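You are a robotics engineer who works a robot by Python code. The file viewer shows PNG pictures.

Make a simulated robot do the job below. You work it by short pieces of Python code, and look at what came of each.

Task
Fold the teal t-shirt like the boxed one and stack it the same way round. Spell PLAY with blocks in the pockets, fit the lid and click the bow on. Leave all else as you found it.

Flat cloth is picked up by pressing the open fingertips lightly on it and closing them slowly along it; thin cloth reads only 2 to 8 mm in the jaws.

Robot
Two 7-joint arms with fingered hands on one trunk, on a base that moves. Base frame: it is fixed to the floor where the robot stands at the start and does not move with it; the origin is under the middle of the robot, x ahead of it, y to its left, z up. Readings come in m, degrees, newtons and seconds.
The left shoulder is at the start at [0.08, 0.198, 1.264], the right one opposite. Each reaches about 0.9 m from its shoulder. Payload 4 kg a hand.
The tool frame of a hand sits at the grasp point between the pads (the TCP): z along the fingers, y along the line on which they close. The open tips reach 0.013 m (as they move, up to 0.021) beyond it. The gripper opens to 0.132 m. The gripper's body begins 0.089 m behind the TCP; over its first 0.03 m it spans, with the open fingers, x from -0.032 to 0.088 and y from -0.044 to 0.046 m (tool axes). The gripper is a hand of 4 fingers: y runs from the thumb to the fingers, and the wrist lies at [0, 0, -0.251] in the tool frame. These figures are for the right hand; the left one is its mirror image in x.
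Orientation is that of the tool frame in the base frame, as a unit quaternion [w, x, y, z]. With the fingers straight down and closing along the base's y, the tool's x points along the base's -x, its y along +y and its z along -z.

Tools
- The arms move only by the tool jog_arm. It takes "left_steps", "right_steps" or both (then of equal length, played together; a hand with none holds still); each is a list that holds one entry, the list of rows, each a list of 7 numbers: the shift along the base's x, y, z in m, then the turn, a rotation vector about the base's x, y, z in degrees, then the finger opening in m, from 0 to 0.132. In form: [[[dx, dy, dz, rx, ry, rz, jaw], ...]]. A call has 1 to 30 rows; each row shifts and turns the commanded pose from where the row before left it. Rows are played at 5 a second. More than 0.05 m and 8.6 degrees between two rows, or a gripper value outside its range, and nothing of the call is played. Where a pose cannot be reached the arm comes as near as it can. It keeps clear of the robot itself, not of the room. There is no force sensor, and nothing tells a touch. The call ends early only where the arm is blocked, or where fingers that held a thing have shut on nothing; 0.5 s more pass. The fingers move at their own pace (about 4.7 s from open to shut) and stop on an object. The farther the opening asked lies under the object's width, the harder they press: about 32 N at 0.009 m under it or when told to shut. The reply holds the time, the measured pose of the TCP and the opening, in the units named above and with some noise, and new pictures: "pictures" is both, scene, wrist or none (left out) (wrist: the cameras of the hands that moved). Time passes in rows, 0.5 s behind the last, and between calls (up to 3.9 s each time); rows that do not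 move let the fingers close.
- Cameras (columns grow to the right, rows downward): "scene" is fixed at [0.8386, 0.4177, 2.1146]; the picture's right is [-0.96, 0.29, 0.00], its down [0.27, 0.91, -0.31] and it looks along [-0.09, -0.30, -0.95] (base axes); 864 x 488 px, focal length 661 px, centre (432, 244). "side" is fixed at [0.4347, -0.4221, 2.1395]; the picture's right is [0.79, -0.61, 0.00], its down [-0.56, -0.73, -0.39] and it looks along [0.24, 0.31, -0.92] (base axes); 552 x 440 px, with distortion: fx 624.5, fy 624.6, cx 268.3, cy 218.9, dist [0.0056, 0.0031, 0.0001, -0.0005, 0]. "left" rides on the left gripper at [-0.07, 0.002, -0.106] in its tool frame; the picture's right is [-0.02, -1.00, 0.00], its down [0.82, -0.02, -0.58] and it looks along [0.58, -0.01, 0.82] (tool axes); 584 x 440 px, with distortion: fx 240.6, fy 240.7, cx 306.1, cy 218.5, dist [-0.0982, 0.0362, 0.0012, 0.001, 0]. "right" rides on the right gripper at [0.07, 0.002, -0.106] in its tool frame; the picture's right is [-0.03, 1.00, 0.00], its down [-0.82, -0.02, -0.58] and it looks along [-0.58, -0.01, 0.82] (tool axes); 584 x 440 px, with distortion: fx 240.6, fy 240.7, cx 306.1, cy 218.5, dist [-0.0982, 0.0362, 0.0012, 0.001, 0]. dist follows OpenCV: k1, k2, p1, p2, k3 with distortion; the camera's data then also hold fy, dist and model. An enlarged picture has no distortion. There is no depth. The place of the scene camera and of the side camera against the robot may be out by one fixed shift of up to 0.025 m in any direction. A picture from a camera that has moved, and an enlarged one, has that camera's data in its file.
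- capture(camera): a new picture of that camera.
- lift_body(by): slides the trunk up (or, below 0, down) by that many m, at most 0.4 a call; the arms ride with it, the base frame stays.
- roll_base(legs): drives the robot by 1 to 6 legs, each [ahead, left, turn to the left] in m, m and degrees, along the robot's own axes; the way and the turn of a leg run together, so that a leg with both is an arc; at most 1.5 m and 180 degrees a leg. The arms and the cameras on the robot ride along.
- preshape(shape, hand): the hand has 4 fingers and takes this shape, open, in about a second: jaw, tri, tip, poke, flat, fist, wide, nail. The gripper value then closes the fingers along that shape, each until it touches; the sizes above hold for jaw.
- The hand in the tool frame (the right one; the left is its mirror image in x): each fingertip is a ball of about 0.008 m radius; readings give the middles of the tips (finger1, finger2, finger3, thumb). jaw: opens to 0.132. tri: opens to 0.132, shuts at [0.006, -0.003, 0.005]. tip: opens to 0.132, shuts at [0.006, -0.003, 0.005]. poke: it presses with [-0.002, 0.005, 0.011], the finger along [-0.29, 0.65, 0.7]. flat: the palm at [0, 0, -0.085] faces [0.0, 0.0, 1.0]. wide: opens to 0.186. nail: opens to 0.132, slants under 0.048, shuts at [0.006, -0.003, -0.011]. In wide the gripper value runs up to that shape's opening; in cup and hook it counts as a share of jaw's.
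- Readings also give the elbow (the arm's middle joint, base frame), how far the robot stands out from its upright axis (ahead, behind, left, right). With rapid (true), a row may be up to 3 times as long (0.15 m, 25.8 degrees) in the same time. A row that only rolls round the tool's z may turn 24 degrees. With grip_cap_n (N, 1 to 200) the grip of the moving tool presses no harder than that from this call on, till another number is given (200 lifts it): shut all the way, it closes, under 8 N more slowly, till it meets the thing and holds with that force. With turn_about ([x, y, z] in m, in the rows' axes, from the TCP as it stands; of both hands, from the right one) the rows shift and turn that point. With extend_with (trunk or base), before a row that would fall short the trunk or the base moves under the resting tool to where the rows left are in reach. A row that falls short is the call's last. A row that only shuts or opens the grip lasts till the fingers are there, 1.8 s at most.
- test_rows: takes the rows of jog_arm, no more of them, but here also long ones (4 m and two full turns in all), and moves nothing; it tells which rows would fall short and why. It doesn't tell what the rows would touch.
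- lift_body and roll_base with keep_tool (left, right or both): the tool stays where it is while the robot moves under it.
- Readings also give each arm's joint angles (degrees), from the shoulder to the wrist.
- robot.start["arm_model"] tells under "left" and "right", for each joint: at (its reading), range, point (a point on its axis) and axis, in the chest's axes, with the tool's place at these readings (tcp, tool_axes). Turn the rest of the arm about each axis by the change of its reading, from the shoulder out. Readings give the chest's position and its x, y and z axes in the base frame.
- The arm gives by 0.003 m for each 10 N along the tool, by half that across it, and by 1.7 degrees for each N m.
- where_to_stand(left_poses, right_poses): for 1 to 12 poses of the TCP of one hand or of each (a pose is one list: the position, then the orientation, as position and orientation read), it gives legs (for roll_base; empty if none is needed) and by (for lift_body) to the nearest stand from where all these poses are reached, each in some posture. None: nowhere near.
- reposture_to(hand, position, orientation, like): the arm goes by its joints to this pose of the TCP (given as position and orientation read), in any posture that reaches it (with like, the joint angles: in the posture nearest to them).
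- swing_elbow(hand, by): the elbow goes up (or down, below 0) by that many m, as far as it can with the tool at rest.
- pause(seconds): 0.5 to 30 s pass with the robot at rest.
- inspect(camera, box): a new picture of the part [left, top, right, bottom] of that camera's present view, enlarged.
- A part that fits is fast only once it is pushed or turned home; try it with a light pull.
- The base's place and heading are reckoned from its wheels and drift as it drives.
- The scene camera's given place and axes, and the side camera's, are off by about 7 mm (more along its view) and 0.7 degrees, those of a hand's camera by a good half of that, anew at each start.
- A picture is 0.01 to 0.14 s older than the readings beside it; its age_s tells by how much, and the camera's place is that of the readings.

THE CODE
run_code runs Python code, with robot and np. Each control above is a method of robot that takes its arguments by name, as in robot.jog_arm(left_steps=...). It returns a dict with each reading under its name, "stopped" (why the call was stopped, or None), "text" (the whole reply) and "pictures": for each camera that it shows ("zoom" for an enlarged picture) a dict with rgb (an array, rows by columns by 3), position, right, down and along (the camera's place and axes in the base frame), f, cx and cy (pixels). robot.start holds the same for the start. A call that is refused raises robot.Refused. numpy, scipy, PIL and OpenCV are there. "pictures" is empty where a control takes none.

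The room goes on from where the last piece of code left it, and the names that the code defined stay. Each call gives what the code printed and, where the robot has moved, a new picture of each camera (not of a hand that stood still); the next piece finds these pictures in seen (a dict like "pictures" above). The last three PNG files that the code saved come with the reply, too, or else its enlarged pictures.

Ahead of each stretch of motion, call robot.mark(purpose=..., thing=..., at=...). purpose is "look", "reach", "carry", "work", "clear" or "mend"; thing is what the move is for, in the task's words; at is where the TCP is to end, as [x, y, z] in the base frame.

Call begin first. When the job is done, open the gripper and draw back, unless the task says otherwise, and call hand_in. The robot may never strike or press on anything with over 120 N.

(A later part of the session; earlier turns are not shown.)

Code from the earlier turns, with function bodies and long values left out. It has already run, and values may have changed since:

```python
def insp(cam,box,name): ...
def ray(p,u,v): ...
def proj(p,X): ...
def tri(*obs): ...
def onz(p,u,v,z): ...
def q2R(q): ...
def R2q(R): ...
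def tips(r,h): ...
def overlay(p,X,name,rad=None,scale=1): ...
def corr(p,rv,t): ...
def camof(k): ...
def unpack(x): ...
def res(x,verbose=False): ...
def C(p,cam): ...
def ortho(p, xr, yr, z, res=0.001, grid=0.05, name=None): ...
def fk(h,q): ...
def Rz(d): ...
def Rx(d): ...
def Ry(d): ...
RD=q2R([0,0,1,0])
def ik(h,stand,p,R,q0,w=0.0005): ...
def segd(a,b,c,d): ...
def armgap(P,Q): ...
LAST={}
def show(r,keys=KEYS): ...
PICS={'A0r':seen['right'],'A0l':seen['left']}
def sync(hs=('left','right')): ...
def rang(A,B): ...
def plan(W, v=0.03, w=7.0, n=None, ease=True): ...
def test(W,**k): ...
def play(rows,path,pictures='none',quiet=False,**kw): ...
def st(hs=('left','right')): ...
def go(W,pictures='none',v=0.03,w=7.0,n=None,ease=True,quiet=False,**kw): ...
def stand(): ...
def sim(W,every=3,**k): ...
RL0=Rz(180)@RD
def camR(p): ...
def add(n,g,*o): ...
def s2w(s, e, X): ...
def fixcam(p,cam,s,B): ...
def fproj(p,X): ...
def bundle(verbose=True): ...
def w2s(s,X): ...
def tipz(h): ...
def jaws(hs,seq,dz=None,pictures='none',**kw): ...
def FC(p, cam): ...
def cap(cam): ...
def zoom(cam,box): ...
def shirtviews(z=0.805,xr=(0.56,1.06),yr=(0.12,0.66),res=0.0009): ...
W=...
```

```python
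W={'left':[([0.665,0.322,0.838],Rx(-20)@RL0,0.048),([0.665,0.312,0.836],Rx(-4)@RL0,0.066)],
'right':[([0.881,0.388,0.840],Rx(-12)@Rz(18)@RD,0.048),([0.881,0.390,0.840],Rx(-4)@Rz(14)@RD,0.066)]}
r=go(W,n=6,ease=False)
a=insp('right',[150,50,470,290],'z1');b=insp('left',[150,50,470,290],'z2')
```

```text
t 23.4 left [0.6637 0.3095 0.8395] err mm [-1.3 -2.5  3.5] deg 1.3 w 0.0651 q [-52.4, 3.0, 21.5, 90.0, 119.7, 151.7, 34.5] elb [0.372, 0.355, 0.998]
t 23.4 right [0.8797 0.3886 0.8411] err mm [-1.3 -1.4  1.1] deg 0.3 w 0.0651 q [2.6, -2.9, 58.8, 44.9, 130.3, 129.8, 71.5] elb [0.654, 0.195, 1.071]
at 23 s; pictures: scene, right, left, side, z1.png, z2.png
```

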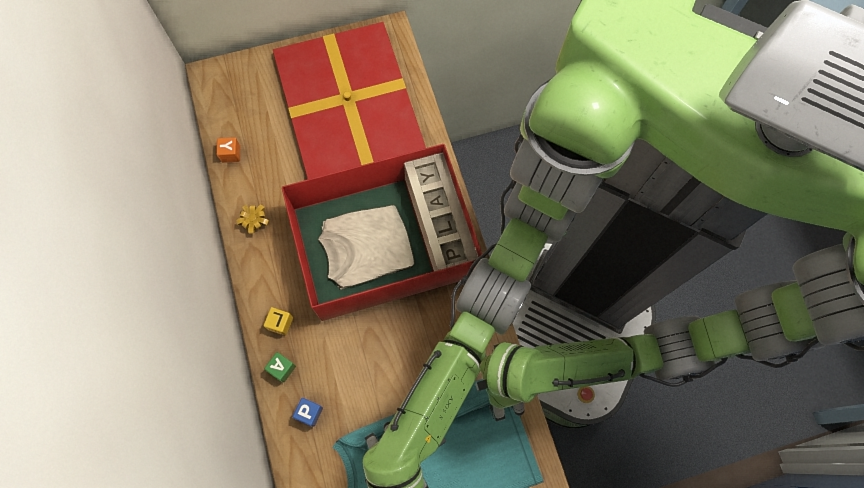

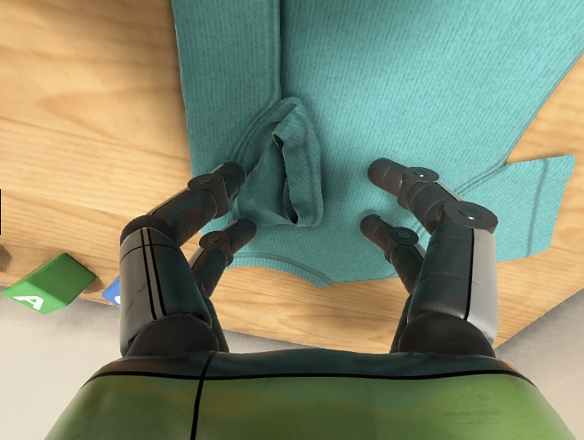

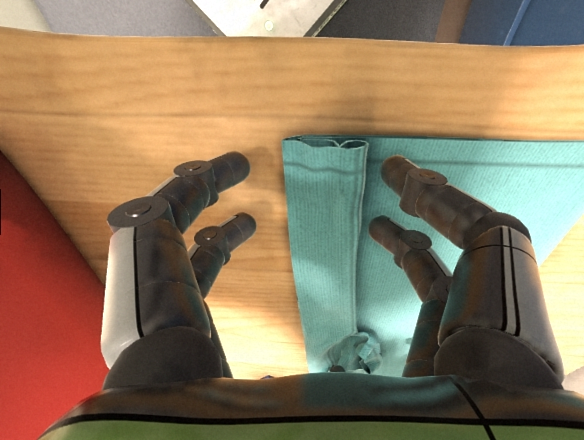

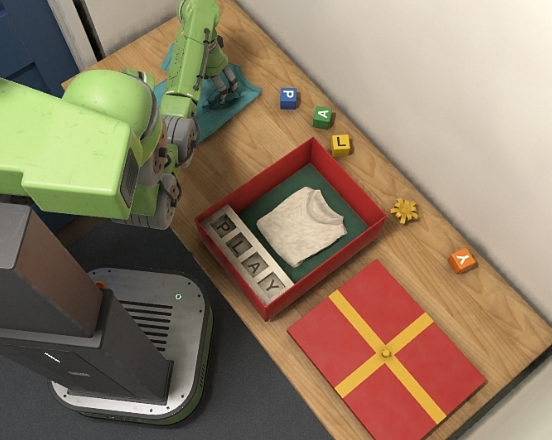

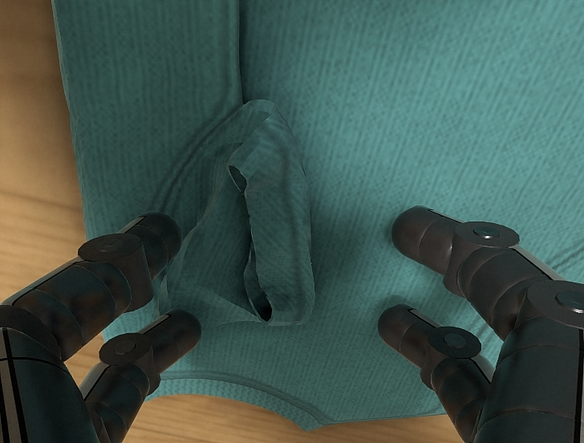

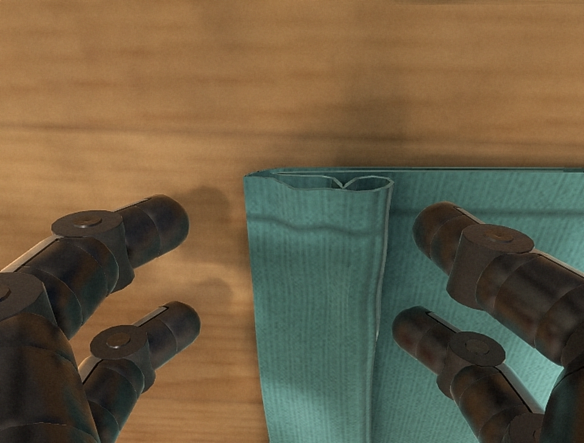

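```python
shirtviews()
pl=FC(cap('left'),'l');pr=FC(cap('right'),'r')
print('hem fold',onz(pl,283,140,0.808),'flap edge',onz(pl,368,142,0.81))
print('cuff L',onz(pr,575,156,0.804),onz(pr,548,254,0.804),'apL',onz(pr,507,162,0.804),'colL',onz(pr,325,287,0.804))
print('cuff R',tri((pr,276,136),(FC(PICS['A1r'],'r'),270,116))[0], onz(pr,276,136,0.825),onz(pr,292,222,0.825),onz(pr,324,222,0.815))
print('hemL',onz(FC(cap('scene'),'sc'),542,483,0.804))
```

```text
hem fold [0.6398 0.2901 0.808 ] flap edge [0.6383 0.3389 0.81  ]
cuff L [0.8209 0.5479 0.804 ] [0.8948 0.5964 0.804 ] apL [0.8348 0.5102 0.804 ] colL [0.985  0.4278 0.804 ]
cuff R [0.7649 0.3599 1.1936] [0.8498 0.3636 0.825 ] [0.9036 0.3828 0.825 ] [0.9049 0.4052 0.815 ]
hemL [0.6369 0.5031 0.804 ]
at 23 s; pictures: o.png
```

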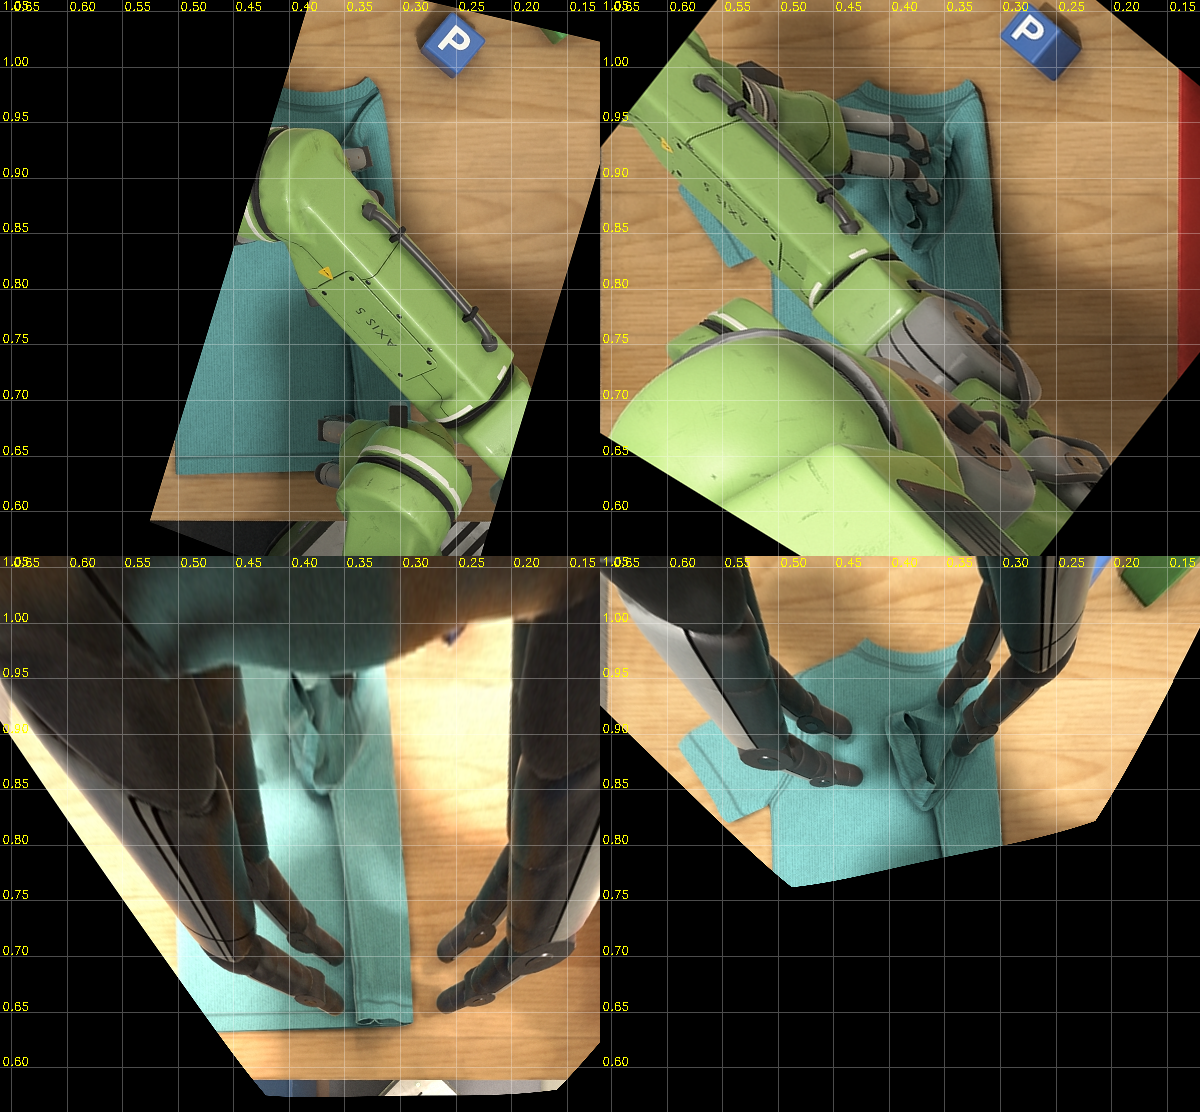

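```python
zs=FC(insp('side',[185,55,277,129],'z1'),'sd');zl=FC(insp('left',[290,290,410,380],'z2'),'l');zr=FC(insp('right',[200,85,400,245],'z3'),'r')
```

```text
at 23 s; pictures: z1.png, z2.png, z3.png
```

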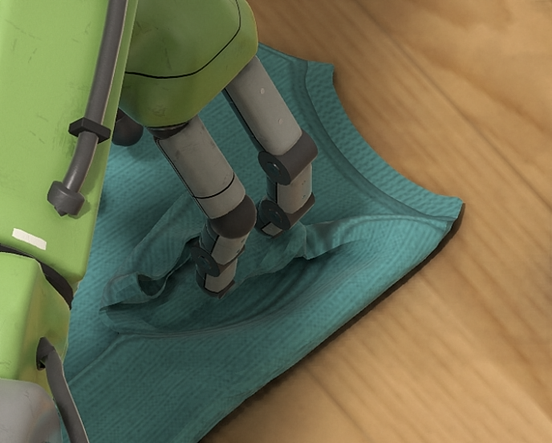

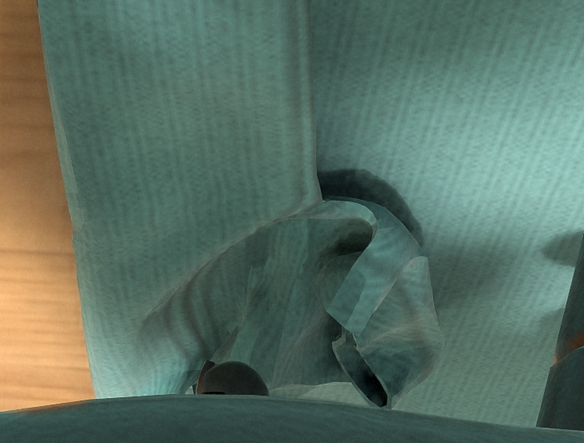

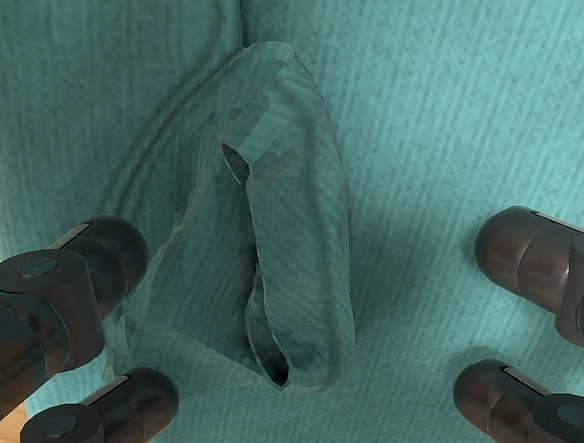

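```python
print(tri((zr,221,144),(zl,328,310),(zs,134,274)))
print(tri((zr,283,391),(zl,386,408)))
print(tri((zr,244,47),(zl,322,199)))
print(tri((zr,295,52),(zl,388,208)))
print(tips(LAST,'right'))
```

```text
(array([0.8465, 0.3643, 0.8326]), [0.0014, 0.0028, 0.0036])
(array([0.9056, 0.3864, 0.8255]), [0.0005, 0.0005])
(array([0.8328, 0.3619, 0.8128]), [0.0002, 0.0002])
(array([0.8303, 0.3739, 0.8158]), [0.0015, 0.0015])
[[0.8526 0.4237 0.834 ]
 [0.8869 0.4315 0.8323]
 [0.9072 0.3538 0.8383]
 [0.8714 0.3443 0.8394]]
at 23 s; pictures: none, as the robot has not moved
```

```python
sync()
robot.mark(purpose='reach',thing='teal t-shirt',at=[0.874,0.553,0.815])
W={'left':[([0.663,0.335,0.846],Rx(-3)@RL0,0.066),([0.662,0.37,0.848],Rx(-2)@RL0,0.066),([0.661,0.41,0.848],Rx(-1)@RL0,0.06),([0.661,0.45,0.845],RL0,0.045),([0.661,0.477,0.836],RL0,0.03)],
'right':[([0.873,0.398,0.8335],Rx(-2)@Rz(18)@RD,0.066),([0.864,0.43,0.833],Rz(22)@RD,0.066),([0.858,0.468,0.836],Rz(26)@RD,0.06),([0.864,0.515,0.843],Rz(30)@RD,0.045),([0.874,0.553,0.836],Rz(33)@RD,0.03)]}
sim(W,v=0.018)
r=go(W,v=0.018)
shirtviews()
```

```text
0 l [-52.   3.  21.  90. 120. 152.  34.] e0.000/0.0 elb[0.37 0.36 1.  ] r [  2.  -2.  58.  45. 131. 130.  72.] e0.000/0.0 elb[0.66 0.2  1.07] gap -0.019
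3 l [-47.   1.  25.  89. 118. 154.  27.] e0.000/0.0 elb[0.37 0.37 1.  ] r [  1.  -3.  57.  46. 134. 126.  71.] e0.000/0.0 elb[0.65 0.2  1.07] gap 0.002
6 l [-41.  -0.  28.  88. 116. 154.  20.] e0.000/0.0 elb[0.37 0.38 1.  ] r [ -4.   4.  52.  43. 137. 123.  72.] e0.000/0.0 elb[0.66 0.22 1.07] gap 0.010
9 l [-35.   0.  28.  87. 116. 153.  16.] e0.000/0.0 elb[0.37 0.39 1.  ] r [ -7.  16.  44.  36. 139. 120.  73.] e0.000/0.0 elb[0.67 0.26 1.09] gap 0.017
12 l [-31.   2.  26.  85. 119. 149.  15.] e0.000/0.0 elb[0.38 0.4  1.  ] r [ -9.  32.  31.  28. 144. 112.  76.] e0.000/0.0 elb[0.69 0.3  1.12] gap 0.025
13 l [-30.   2.  25.  85. 120. 148.  15.] e0.000/0.0 elb[0.38 0.4  1.  ] r [ -9.  35.  28.  27. 145. 110.  76.] e0.000/0.0 elb[0.7  0.3  1.12] gap 0.026
t 27.1 left [0.6606 0.4772 0.8361] err mm [-0.4  0.2  0.1] deg 0.3 w 0.0297 q [-30.6, 2.1, 24.6, 85.1, 122.1, 145.1, 17.2] elb [0.371, 0.398, 1.009]
t 27.1 right [0.8738 0.5533 0.8362] err mm [-0.2  0.3  0.2] deg 0.4 w 0.0287 q [-8.9, 33.6, 28.5, 28.1, 144.5, 109.3, 76.8] elb [0.693, 0.303, 1.125]
at 27 s; pictures: scene, right, left, side, o.png
```

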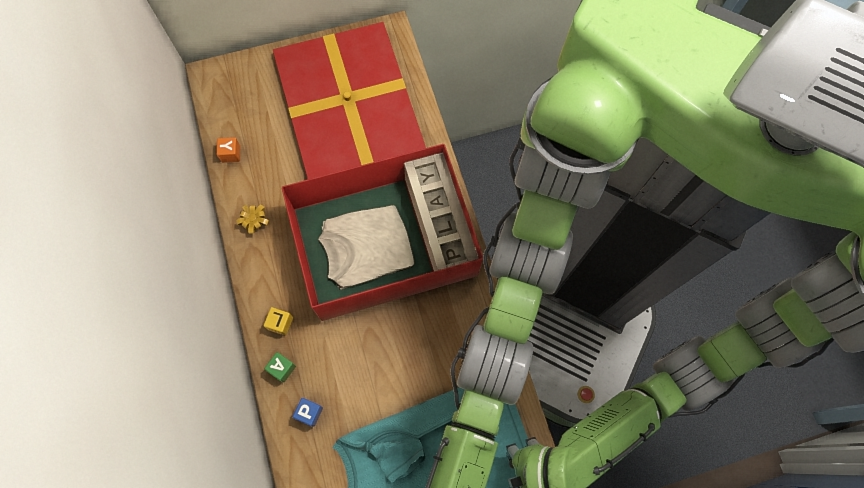

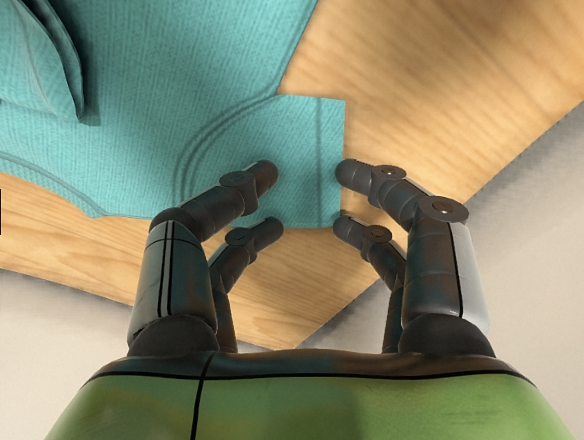

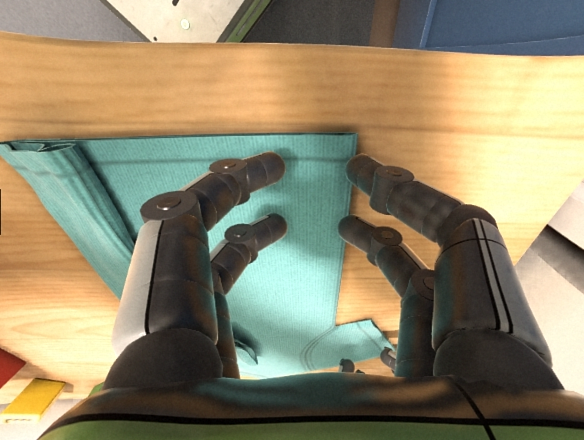

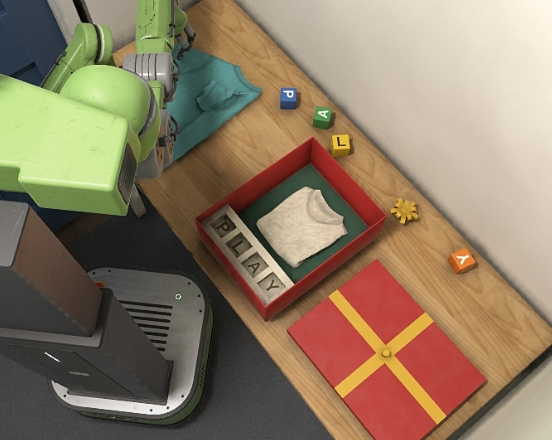

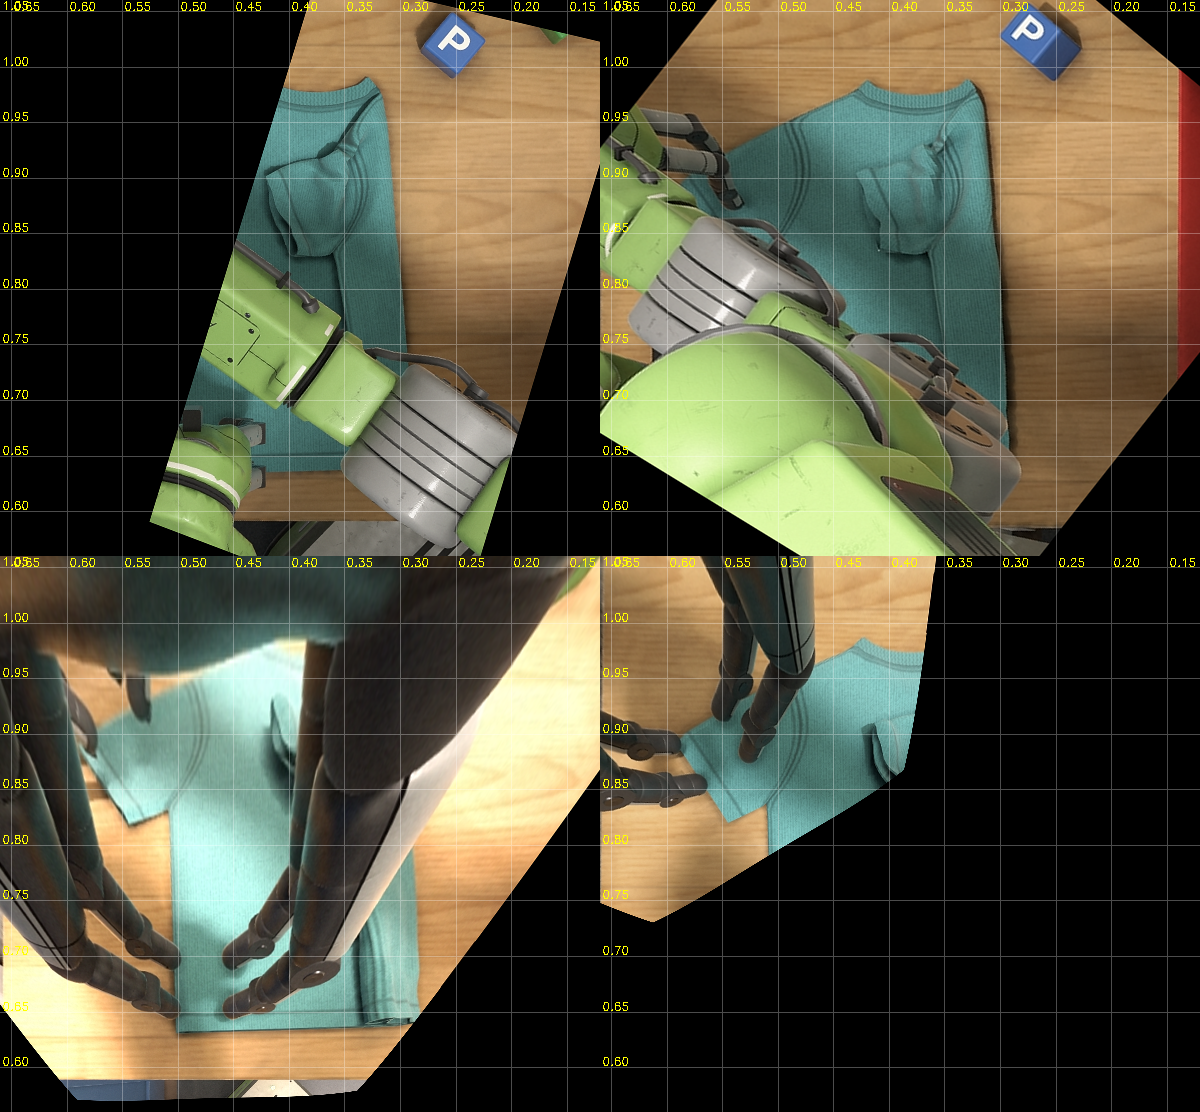

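```python
r=go({'left':[([0.660,0.475,0.8132],None,None)],'right':[([0.876,0.550,0.8132],None,None)]},n=3,ease=False)
robot.mark(purpose='work',thing='teal t-shirt',at=[0.876,0.55,0.813])
r=jaws(('left','right'),[0.026,0.022,0.018,0.014,0.0])
print(LAST['left_fingertips'],LAST['right_fingertips'])
a=insp('right',[200,90,420,260],'z1');b=insp('left',[200,90,420,260],'z2');shirtviews()
```

```text
t 28.1 left [0.6599 0.4747 0.8155] err mm [-0.1 -0.3  2.3] deg 0.4 w 0.0297 q [-30.8, 3.2, 20.4, 85.1, 127.0, 138.7, 22.3] elb [0.367, 0.396, 1.004]
t 28.1 right [0.8757 0.5511 0.8159] err mm [-0.3  1.1  2.7] deg 0.6 w 0.029 q [-8.5, 35.6, 23.9, 27.5, 146.8, 104.7, 78.7] elb [0.696, 0.304, 1.121]
t 30.4 left [0.6599 0.4751 0.8135] err mm [-0.1  0.1  0.3] deg 0.3 w 0.0098 q [-30.9, 3.1, 20.3, 85.1, 127.0, 138.5, 22.4] elb [0.366, 0.396, 1.003]
t 30.4 right [0.8761 0.5503 0.8136] err mm [0.1 0.3 0.4] deg 0.4 w 0.0105 q [-8.6, 35.4, 23.9, 27.5, 146.8, 104.7, 78.7] elb [0.696, 0.303, 1.12]
[[-0.0176, 0.0065, 0.0024], [0.018, 0.008, 0.0027], [0.018, -0.0066, 0.0031], [-0.0176, -0.0092, 0.0026]] [[0.0183, 0.0068, 0.0021], [-0.0179, 0.007, 0.002], [-0.0173, -0.0075, 0.003], [0.0188, -0.0073, 0.0034]]
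at 31 s; pictures: scene, right, left, side, z1.png, z2.png, o.png
```

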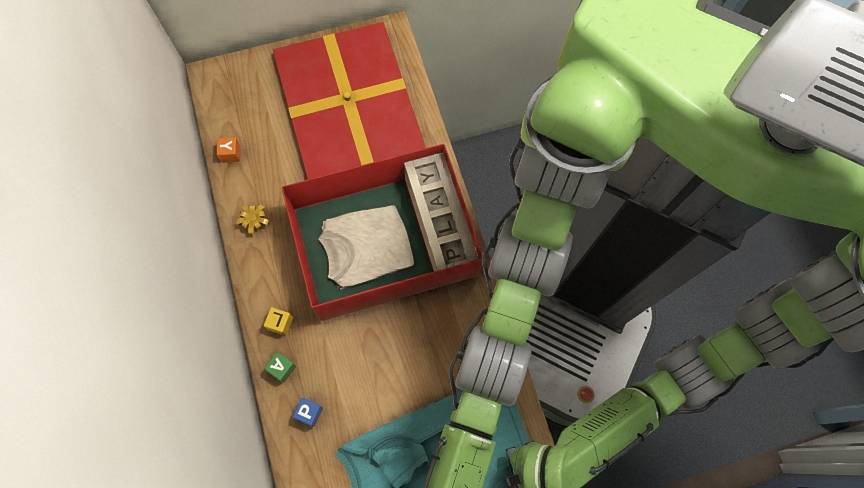

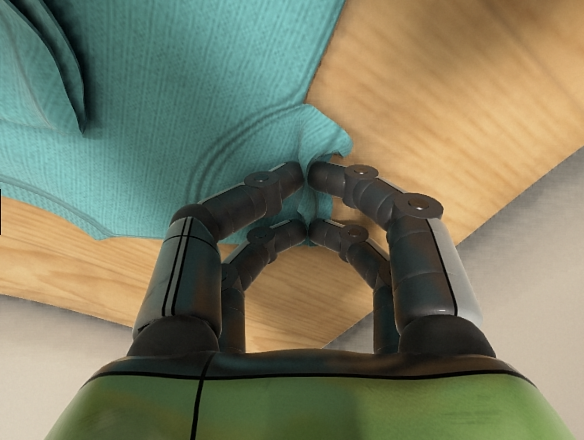

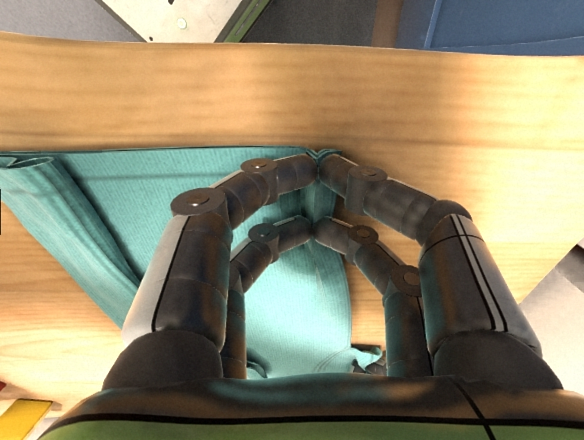

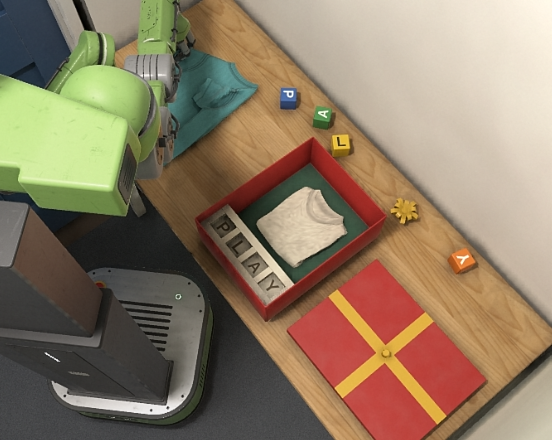

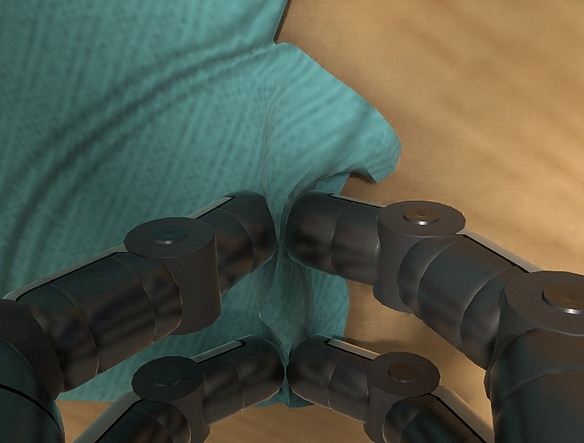

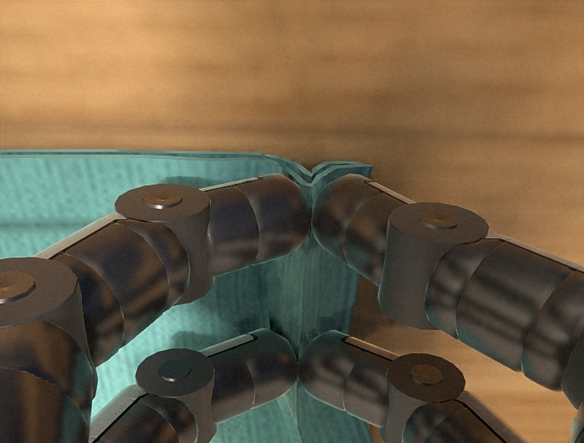

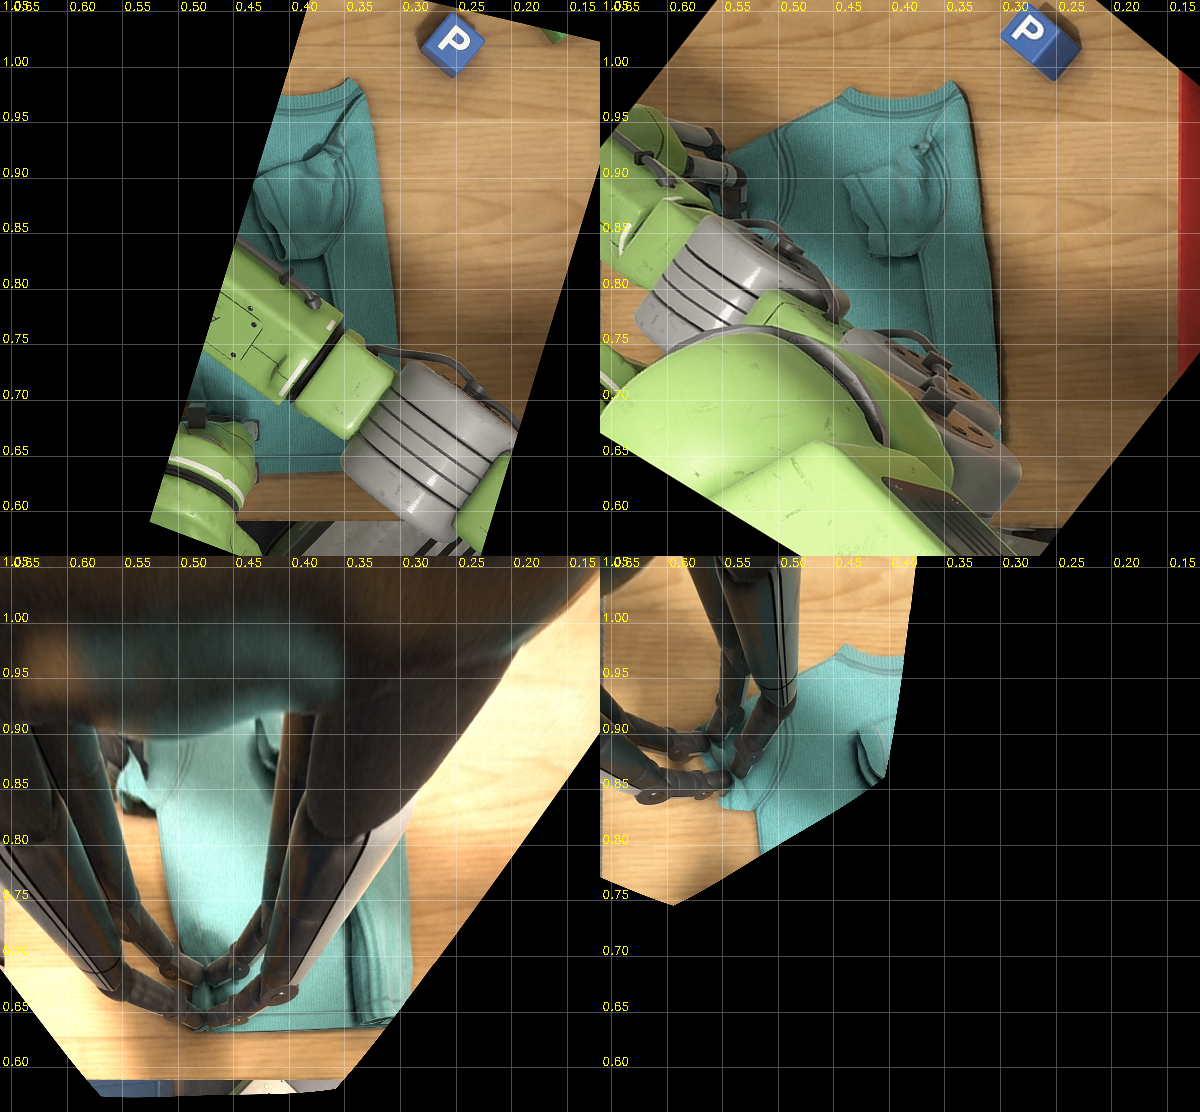

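```python
robot.mark(purpose='work',thing='teal t-shirt',at=[0.89,0.384,0.84])
W1={'left':[([0.660,0.466,0.830],Rx(3)@Ry(-3)@RL0,0),([0.661,0.445,0.841],Rx(9)@Ry(-8)@RL0,0)],
'right':[([0.877,0.527,0.853],Rx(6)@Rz(27)@RD,0),([0.881,0.47,0.878],Rx(14)@Rz(10)@RD,0)]}
sim(W1,v=0.018)
r=go(W1,v=0.018)
a=insp('right',[150,50,470,290],'z1');b=insp('left',[150,50,470,290],'z2')
```

```text
0 l [-31.   3.  20.  85. 127. 139.  22.] e0.000/0.0 elb[0.37 0.4  1.  ] r [ -9.  37.  23.  27. 147. 104.  79.] e0.000/0.0 elb[0.7  0.31 1.12] gap 0.031
3 l [-33.  -0.  22.  90. 125. 139.  24.] e0.000/0.0 elb[0.36 0.39 1.  ] r [ -6.  21.  38.  40. 146. 114.  76.] e0.000/0.0 elb[0.68 0.26 1.1 ] gap 0.044
6 l [-39.  -4.  22.  96. 123. 134.  30.] e0.000/0.0 elb[0.34 0.38 0.99] r [  1.   5.  47.  55. 148. 121.  83.] e0.000/0.0 elb[0.67 0.21 1.07] gap 0.065
7 l [-40.  -4.  22.  97. 123. 133.  32.] e0.000/0.0 elb[0.33 0.38 0.99] r [  2.   3.  48.  57. 149. 121.  84.] e0.000/0.0 elb[0.66 0.2  1.06] gap 0.068
t 33.0 left [0.661  0.4447 0.8406] err mm [ 0.  -0.3 -0.4] deg 0.4 w 0.0098 q [-40.1, -4.3, 21.4, 97.0, 122.6, 132.6, 32.4] elb [0.332, 0.375, 0.995]
t 33.0 right [0.8816 0.4705 0.8781] err mm [0.6 0.5 0.1] deg 0.4 w 0.0105 q [2.2, 1.7, 50.5, 54.6, 149.0, 119.8, 84.8] elb [0.66, 0.202, 1.07]
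at 33 s; pictures: scene, right, left, side, z1.png, z2.png
```

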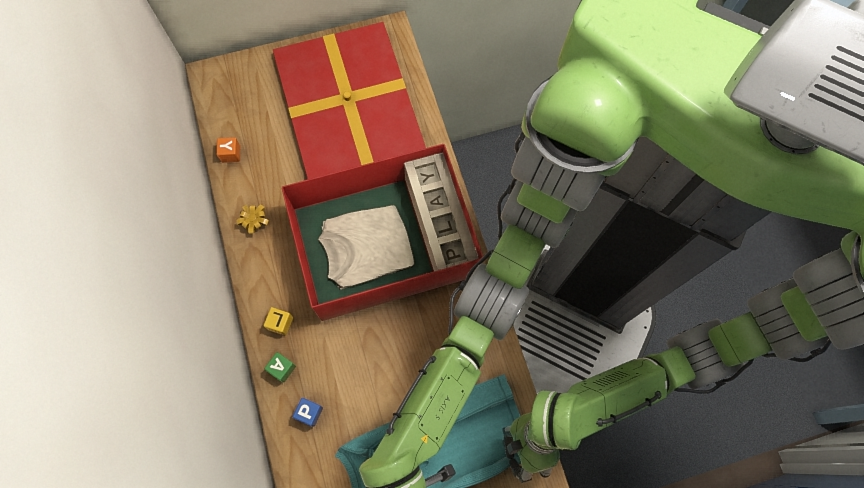

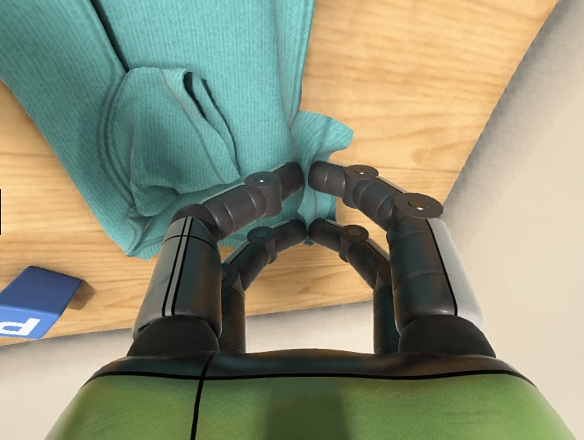

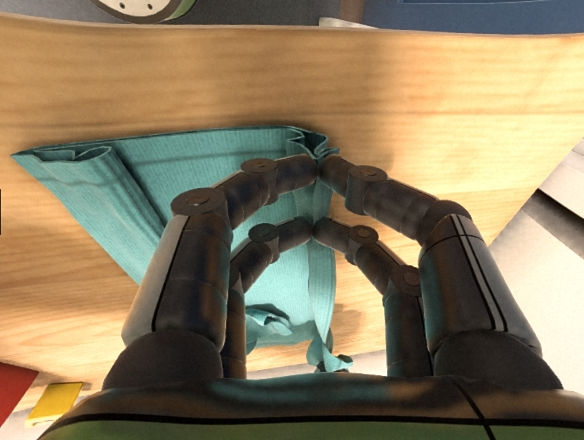

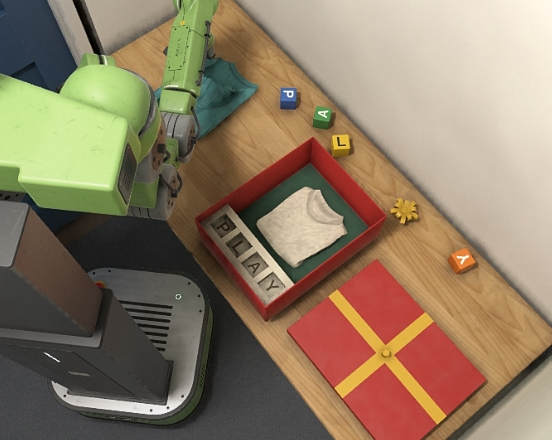

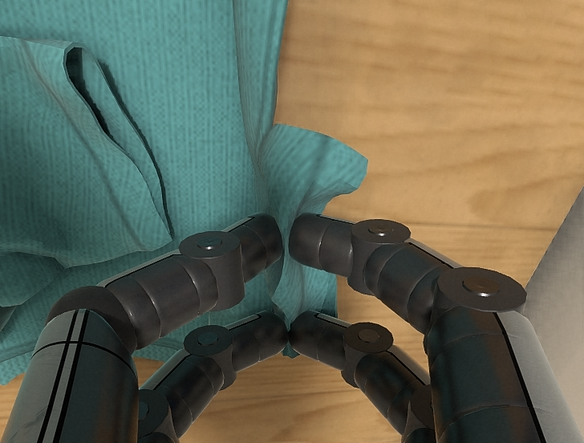

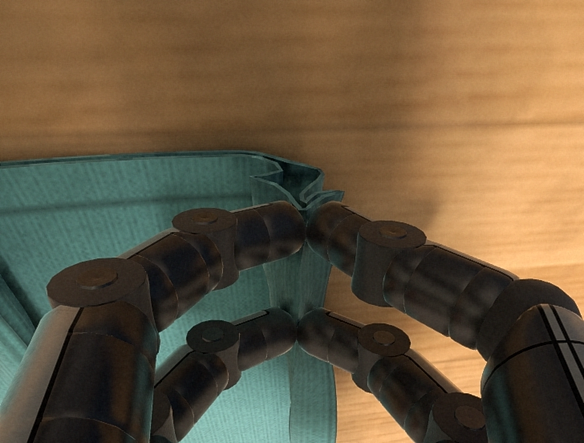

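```python
W2={'left':[([0.662,0.424,0.838],Rx(18)@Ry(-11)@RL0,0),([0.663,0.407,0.831],Rx(27)@Ry(-12)@RL0,0)],
'right':[([0.886,0.417,0.867],Rx(20)@Rz(-4)@RD,0),([0.889,0.384,0.843],Rx(25)@Rz(-12)@RD,0)]}
sim(W2,v=0.018)
r=go(W2,v=0.018)
a=insp('right',[150,50,470,290],'z1');b=insp('left',[150,50,470,290],'z2');shirtviews()
```

```text
0 l [-40.  -4.  21.  97. 123. 133.  32.] e0.000/0.0 elb[0.33 0.38 1.  ] r [  2.   2.  50.  55. 150. 119.  85.] e0.000/0.0 elb[0.66 0.2  1.07] gap 0.068
3 l [-46.  -6.  20.  99. 119. 128.  39.] e0.000/0.0 elb[0.32 0.37 0.99] r [  8.  -6.  51.  62. 155. 118.  90.] e0.000/0.0 elb[0.65 0.17 1.05] gap 0.068
6 l [-56.  -6.  18.  97. 109. 124.  47.] e0.000/0.0 elb[0.32 0.36 0.99] r [ 16. -11.  44.  73. 163. 115.  96.] e0.000/0.0 elb[0.63 0.14 1.03] gap 0.048
7 l [-57.  -5.  17.  96. 108. 124.  49.] e0.000/0.0 elb[0.32 0.36 0.99] r [ 17.  -7.  34.  80. 163. 116.  96.] e0.000/0.0 elb[0.62 0.13 1.01] gap 0.045
t 35.1 left [0.6634 0.4072 0.8313] err mm [0.4 0.2 0.3] deg 0.3 w 0.0095 q [-57.6, -6.2, 19.3, 95.7, 107.4, 124.2, 48.6] elb [0.315, 0.357, 0.987]
t 35.1 right [0.8892 0.3843 0.8426] err mm [ 0.2  0.3 -0.4] deg 0.4 w 0.0105 q [17.1, -11.8, 45.0, 72.7, 164.0, 113.9, 96.8] elb [0.621, 0.134, 1.024]
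at 35 s; pictures: scene, right, left, side, z1.png, z2.png, o.png
```

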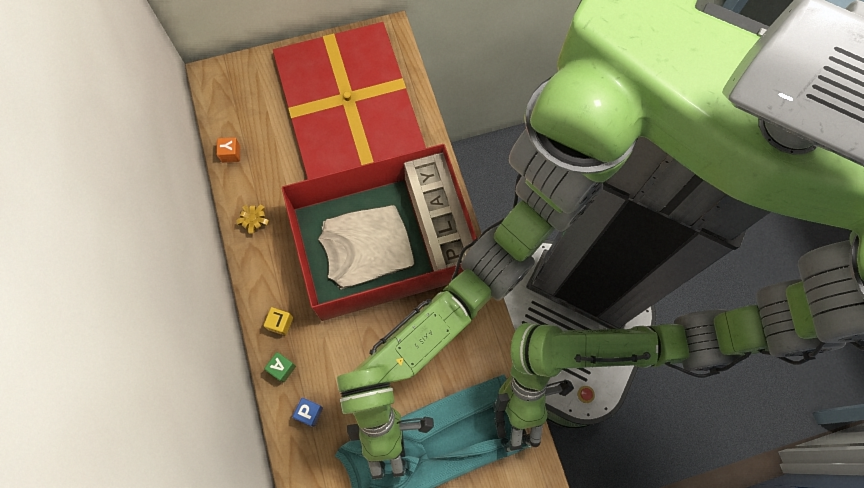

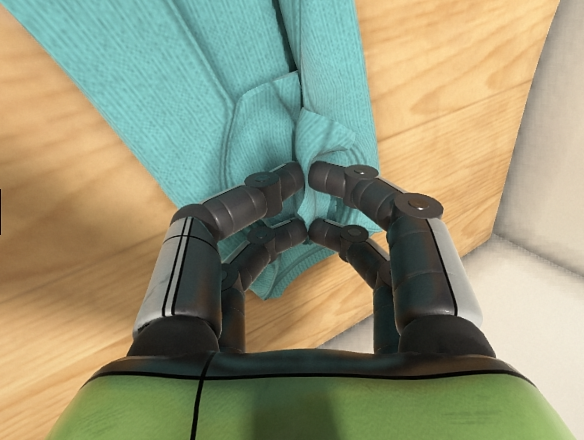

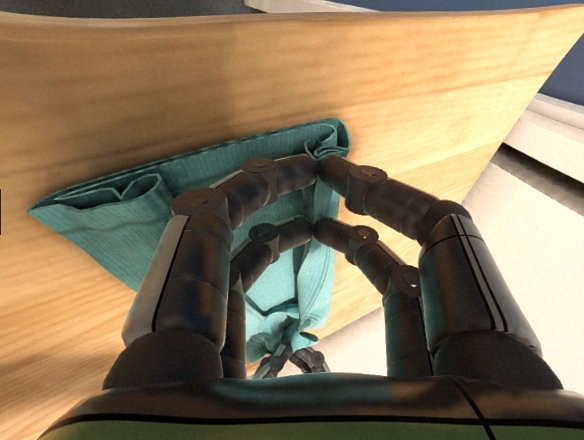

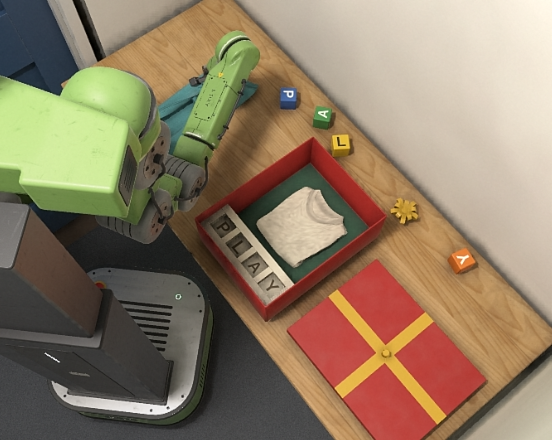

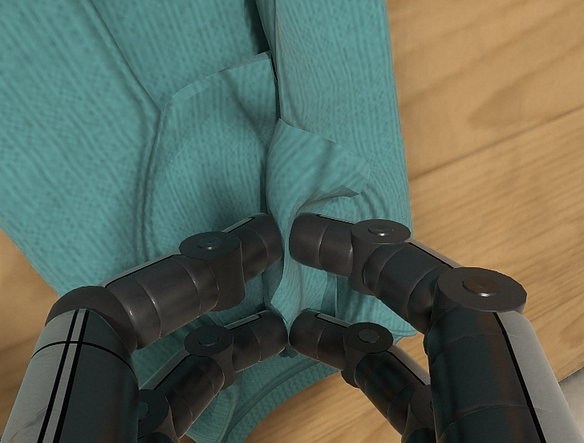

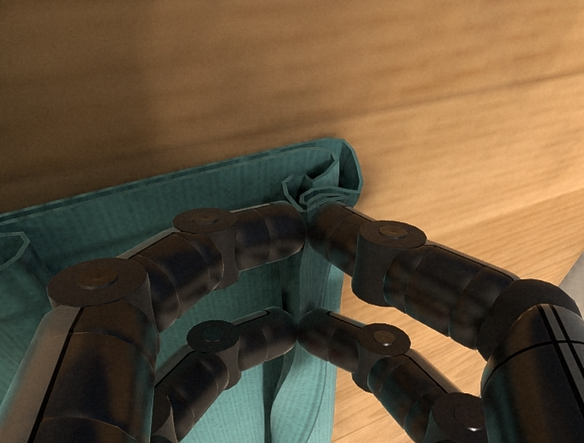

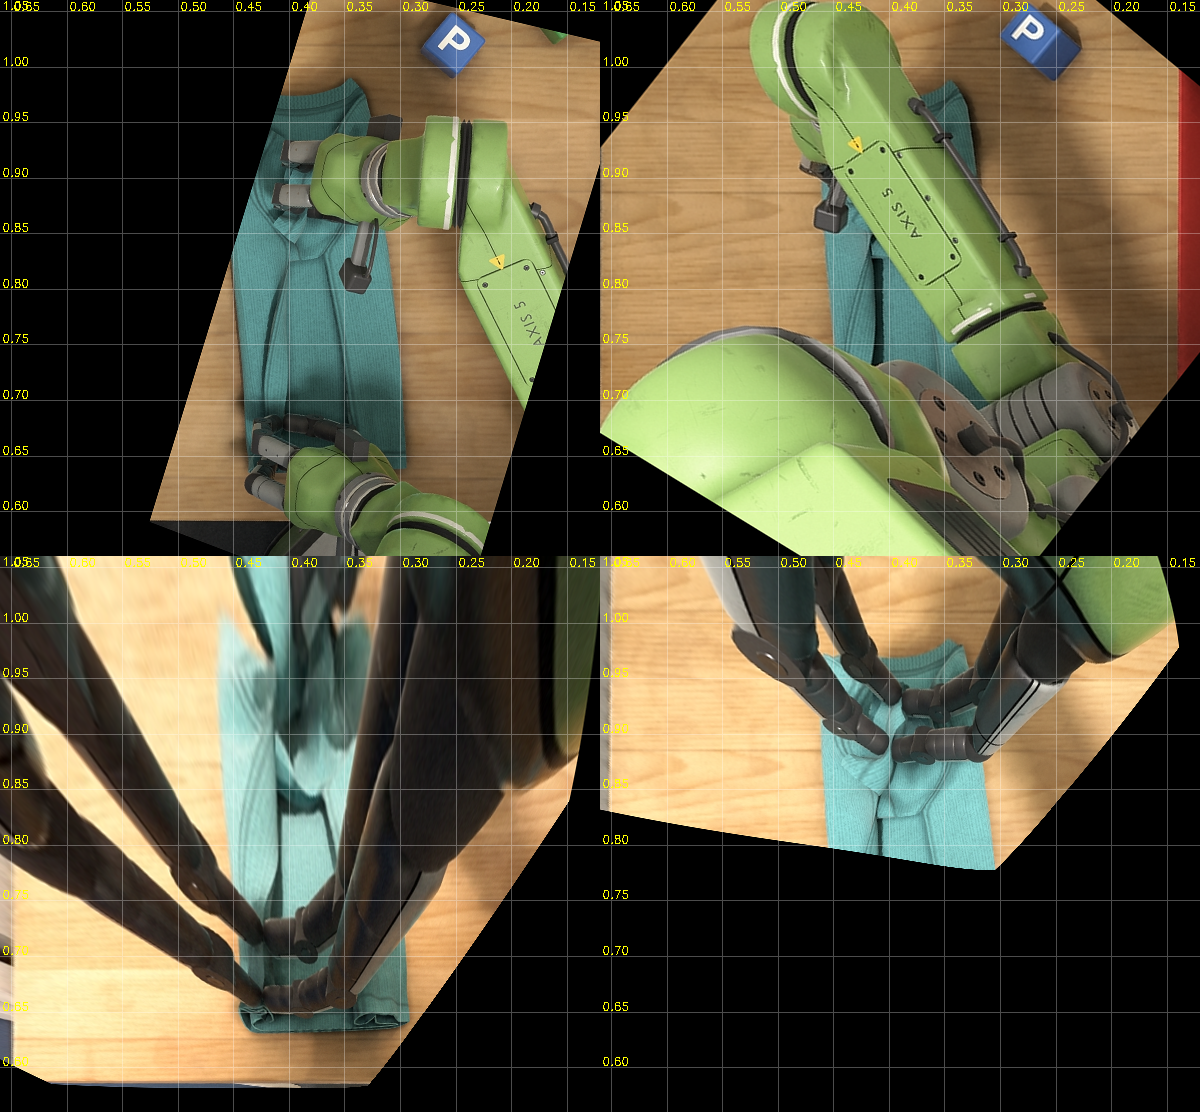

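```python
robot.mark(purpose='clear',thing='teal t-shirt',at=[0.889,0.385,0.85])
W={'left':[([0.663,0.402,0.829],Rx(27)@Ry(-11)@RL0,0.0),([0.663,0.398,0.833],Rx(24)@Ry(-10)@RL0,0.026),([0.663,0.402,0.839],Rx(16)@Ry(-8)@RL0,0.048),([0.663,0.406,0.840],Rx(8)@Ry(-6)@RL0,0.066)],
'right':[([0.889,0.382,0.842],Rx(24)@Rz(-12)@RD,0.0),([0.889,0.381,0.847],Rx(21)@Rz(-12)@RD,0.026),([0.889,0.380,0.850],Rx(14)@Rz(-12)@RD,0.048),([0.889,0.380,0.850],Rx(8)@Rz(-12)@RD,0.066)]}
r=go(W,n=12,ease=False)
zr=FC(insp('right',[150,50,470,290],'z1'),'r');zl=FC(insp('left',[150,50,470,290],'z2'),'l');zc=FC(insp('scene',[310,350,554,488],'z3'),'sc')
```

```text
t 38.2 left [0.6635 0.4056 0.84  ] err mm [ 0.5 -0.4  0. ] deg 0.2 w 0.0651 q [-45.5, -3.7, 24.1, 93.7, 119.0, 138.0, 33.9] elb [0.343, 0.369, 0.997]
t 38.2 right [0.8899 0.3797 0.8498] err mm [ 0.9 -0.3 -0.2] deg 0.5 w 0.0655 q [9.3, -6.4, 50.3, 62.9, 140.7, 127.5, 94.7] elb [0.643, 0.166, 1.046]
at 38 s; pictures: scene, right, left, side, z1.png, z2.png, z3.png
```

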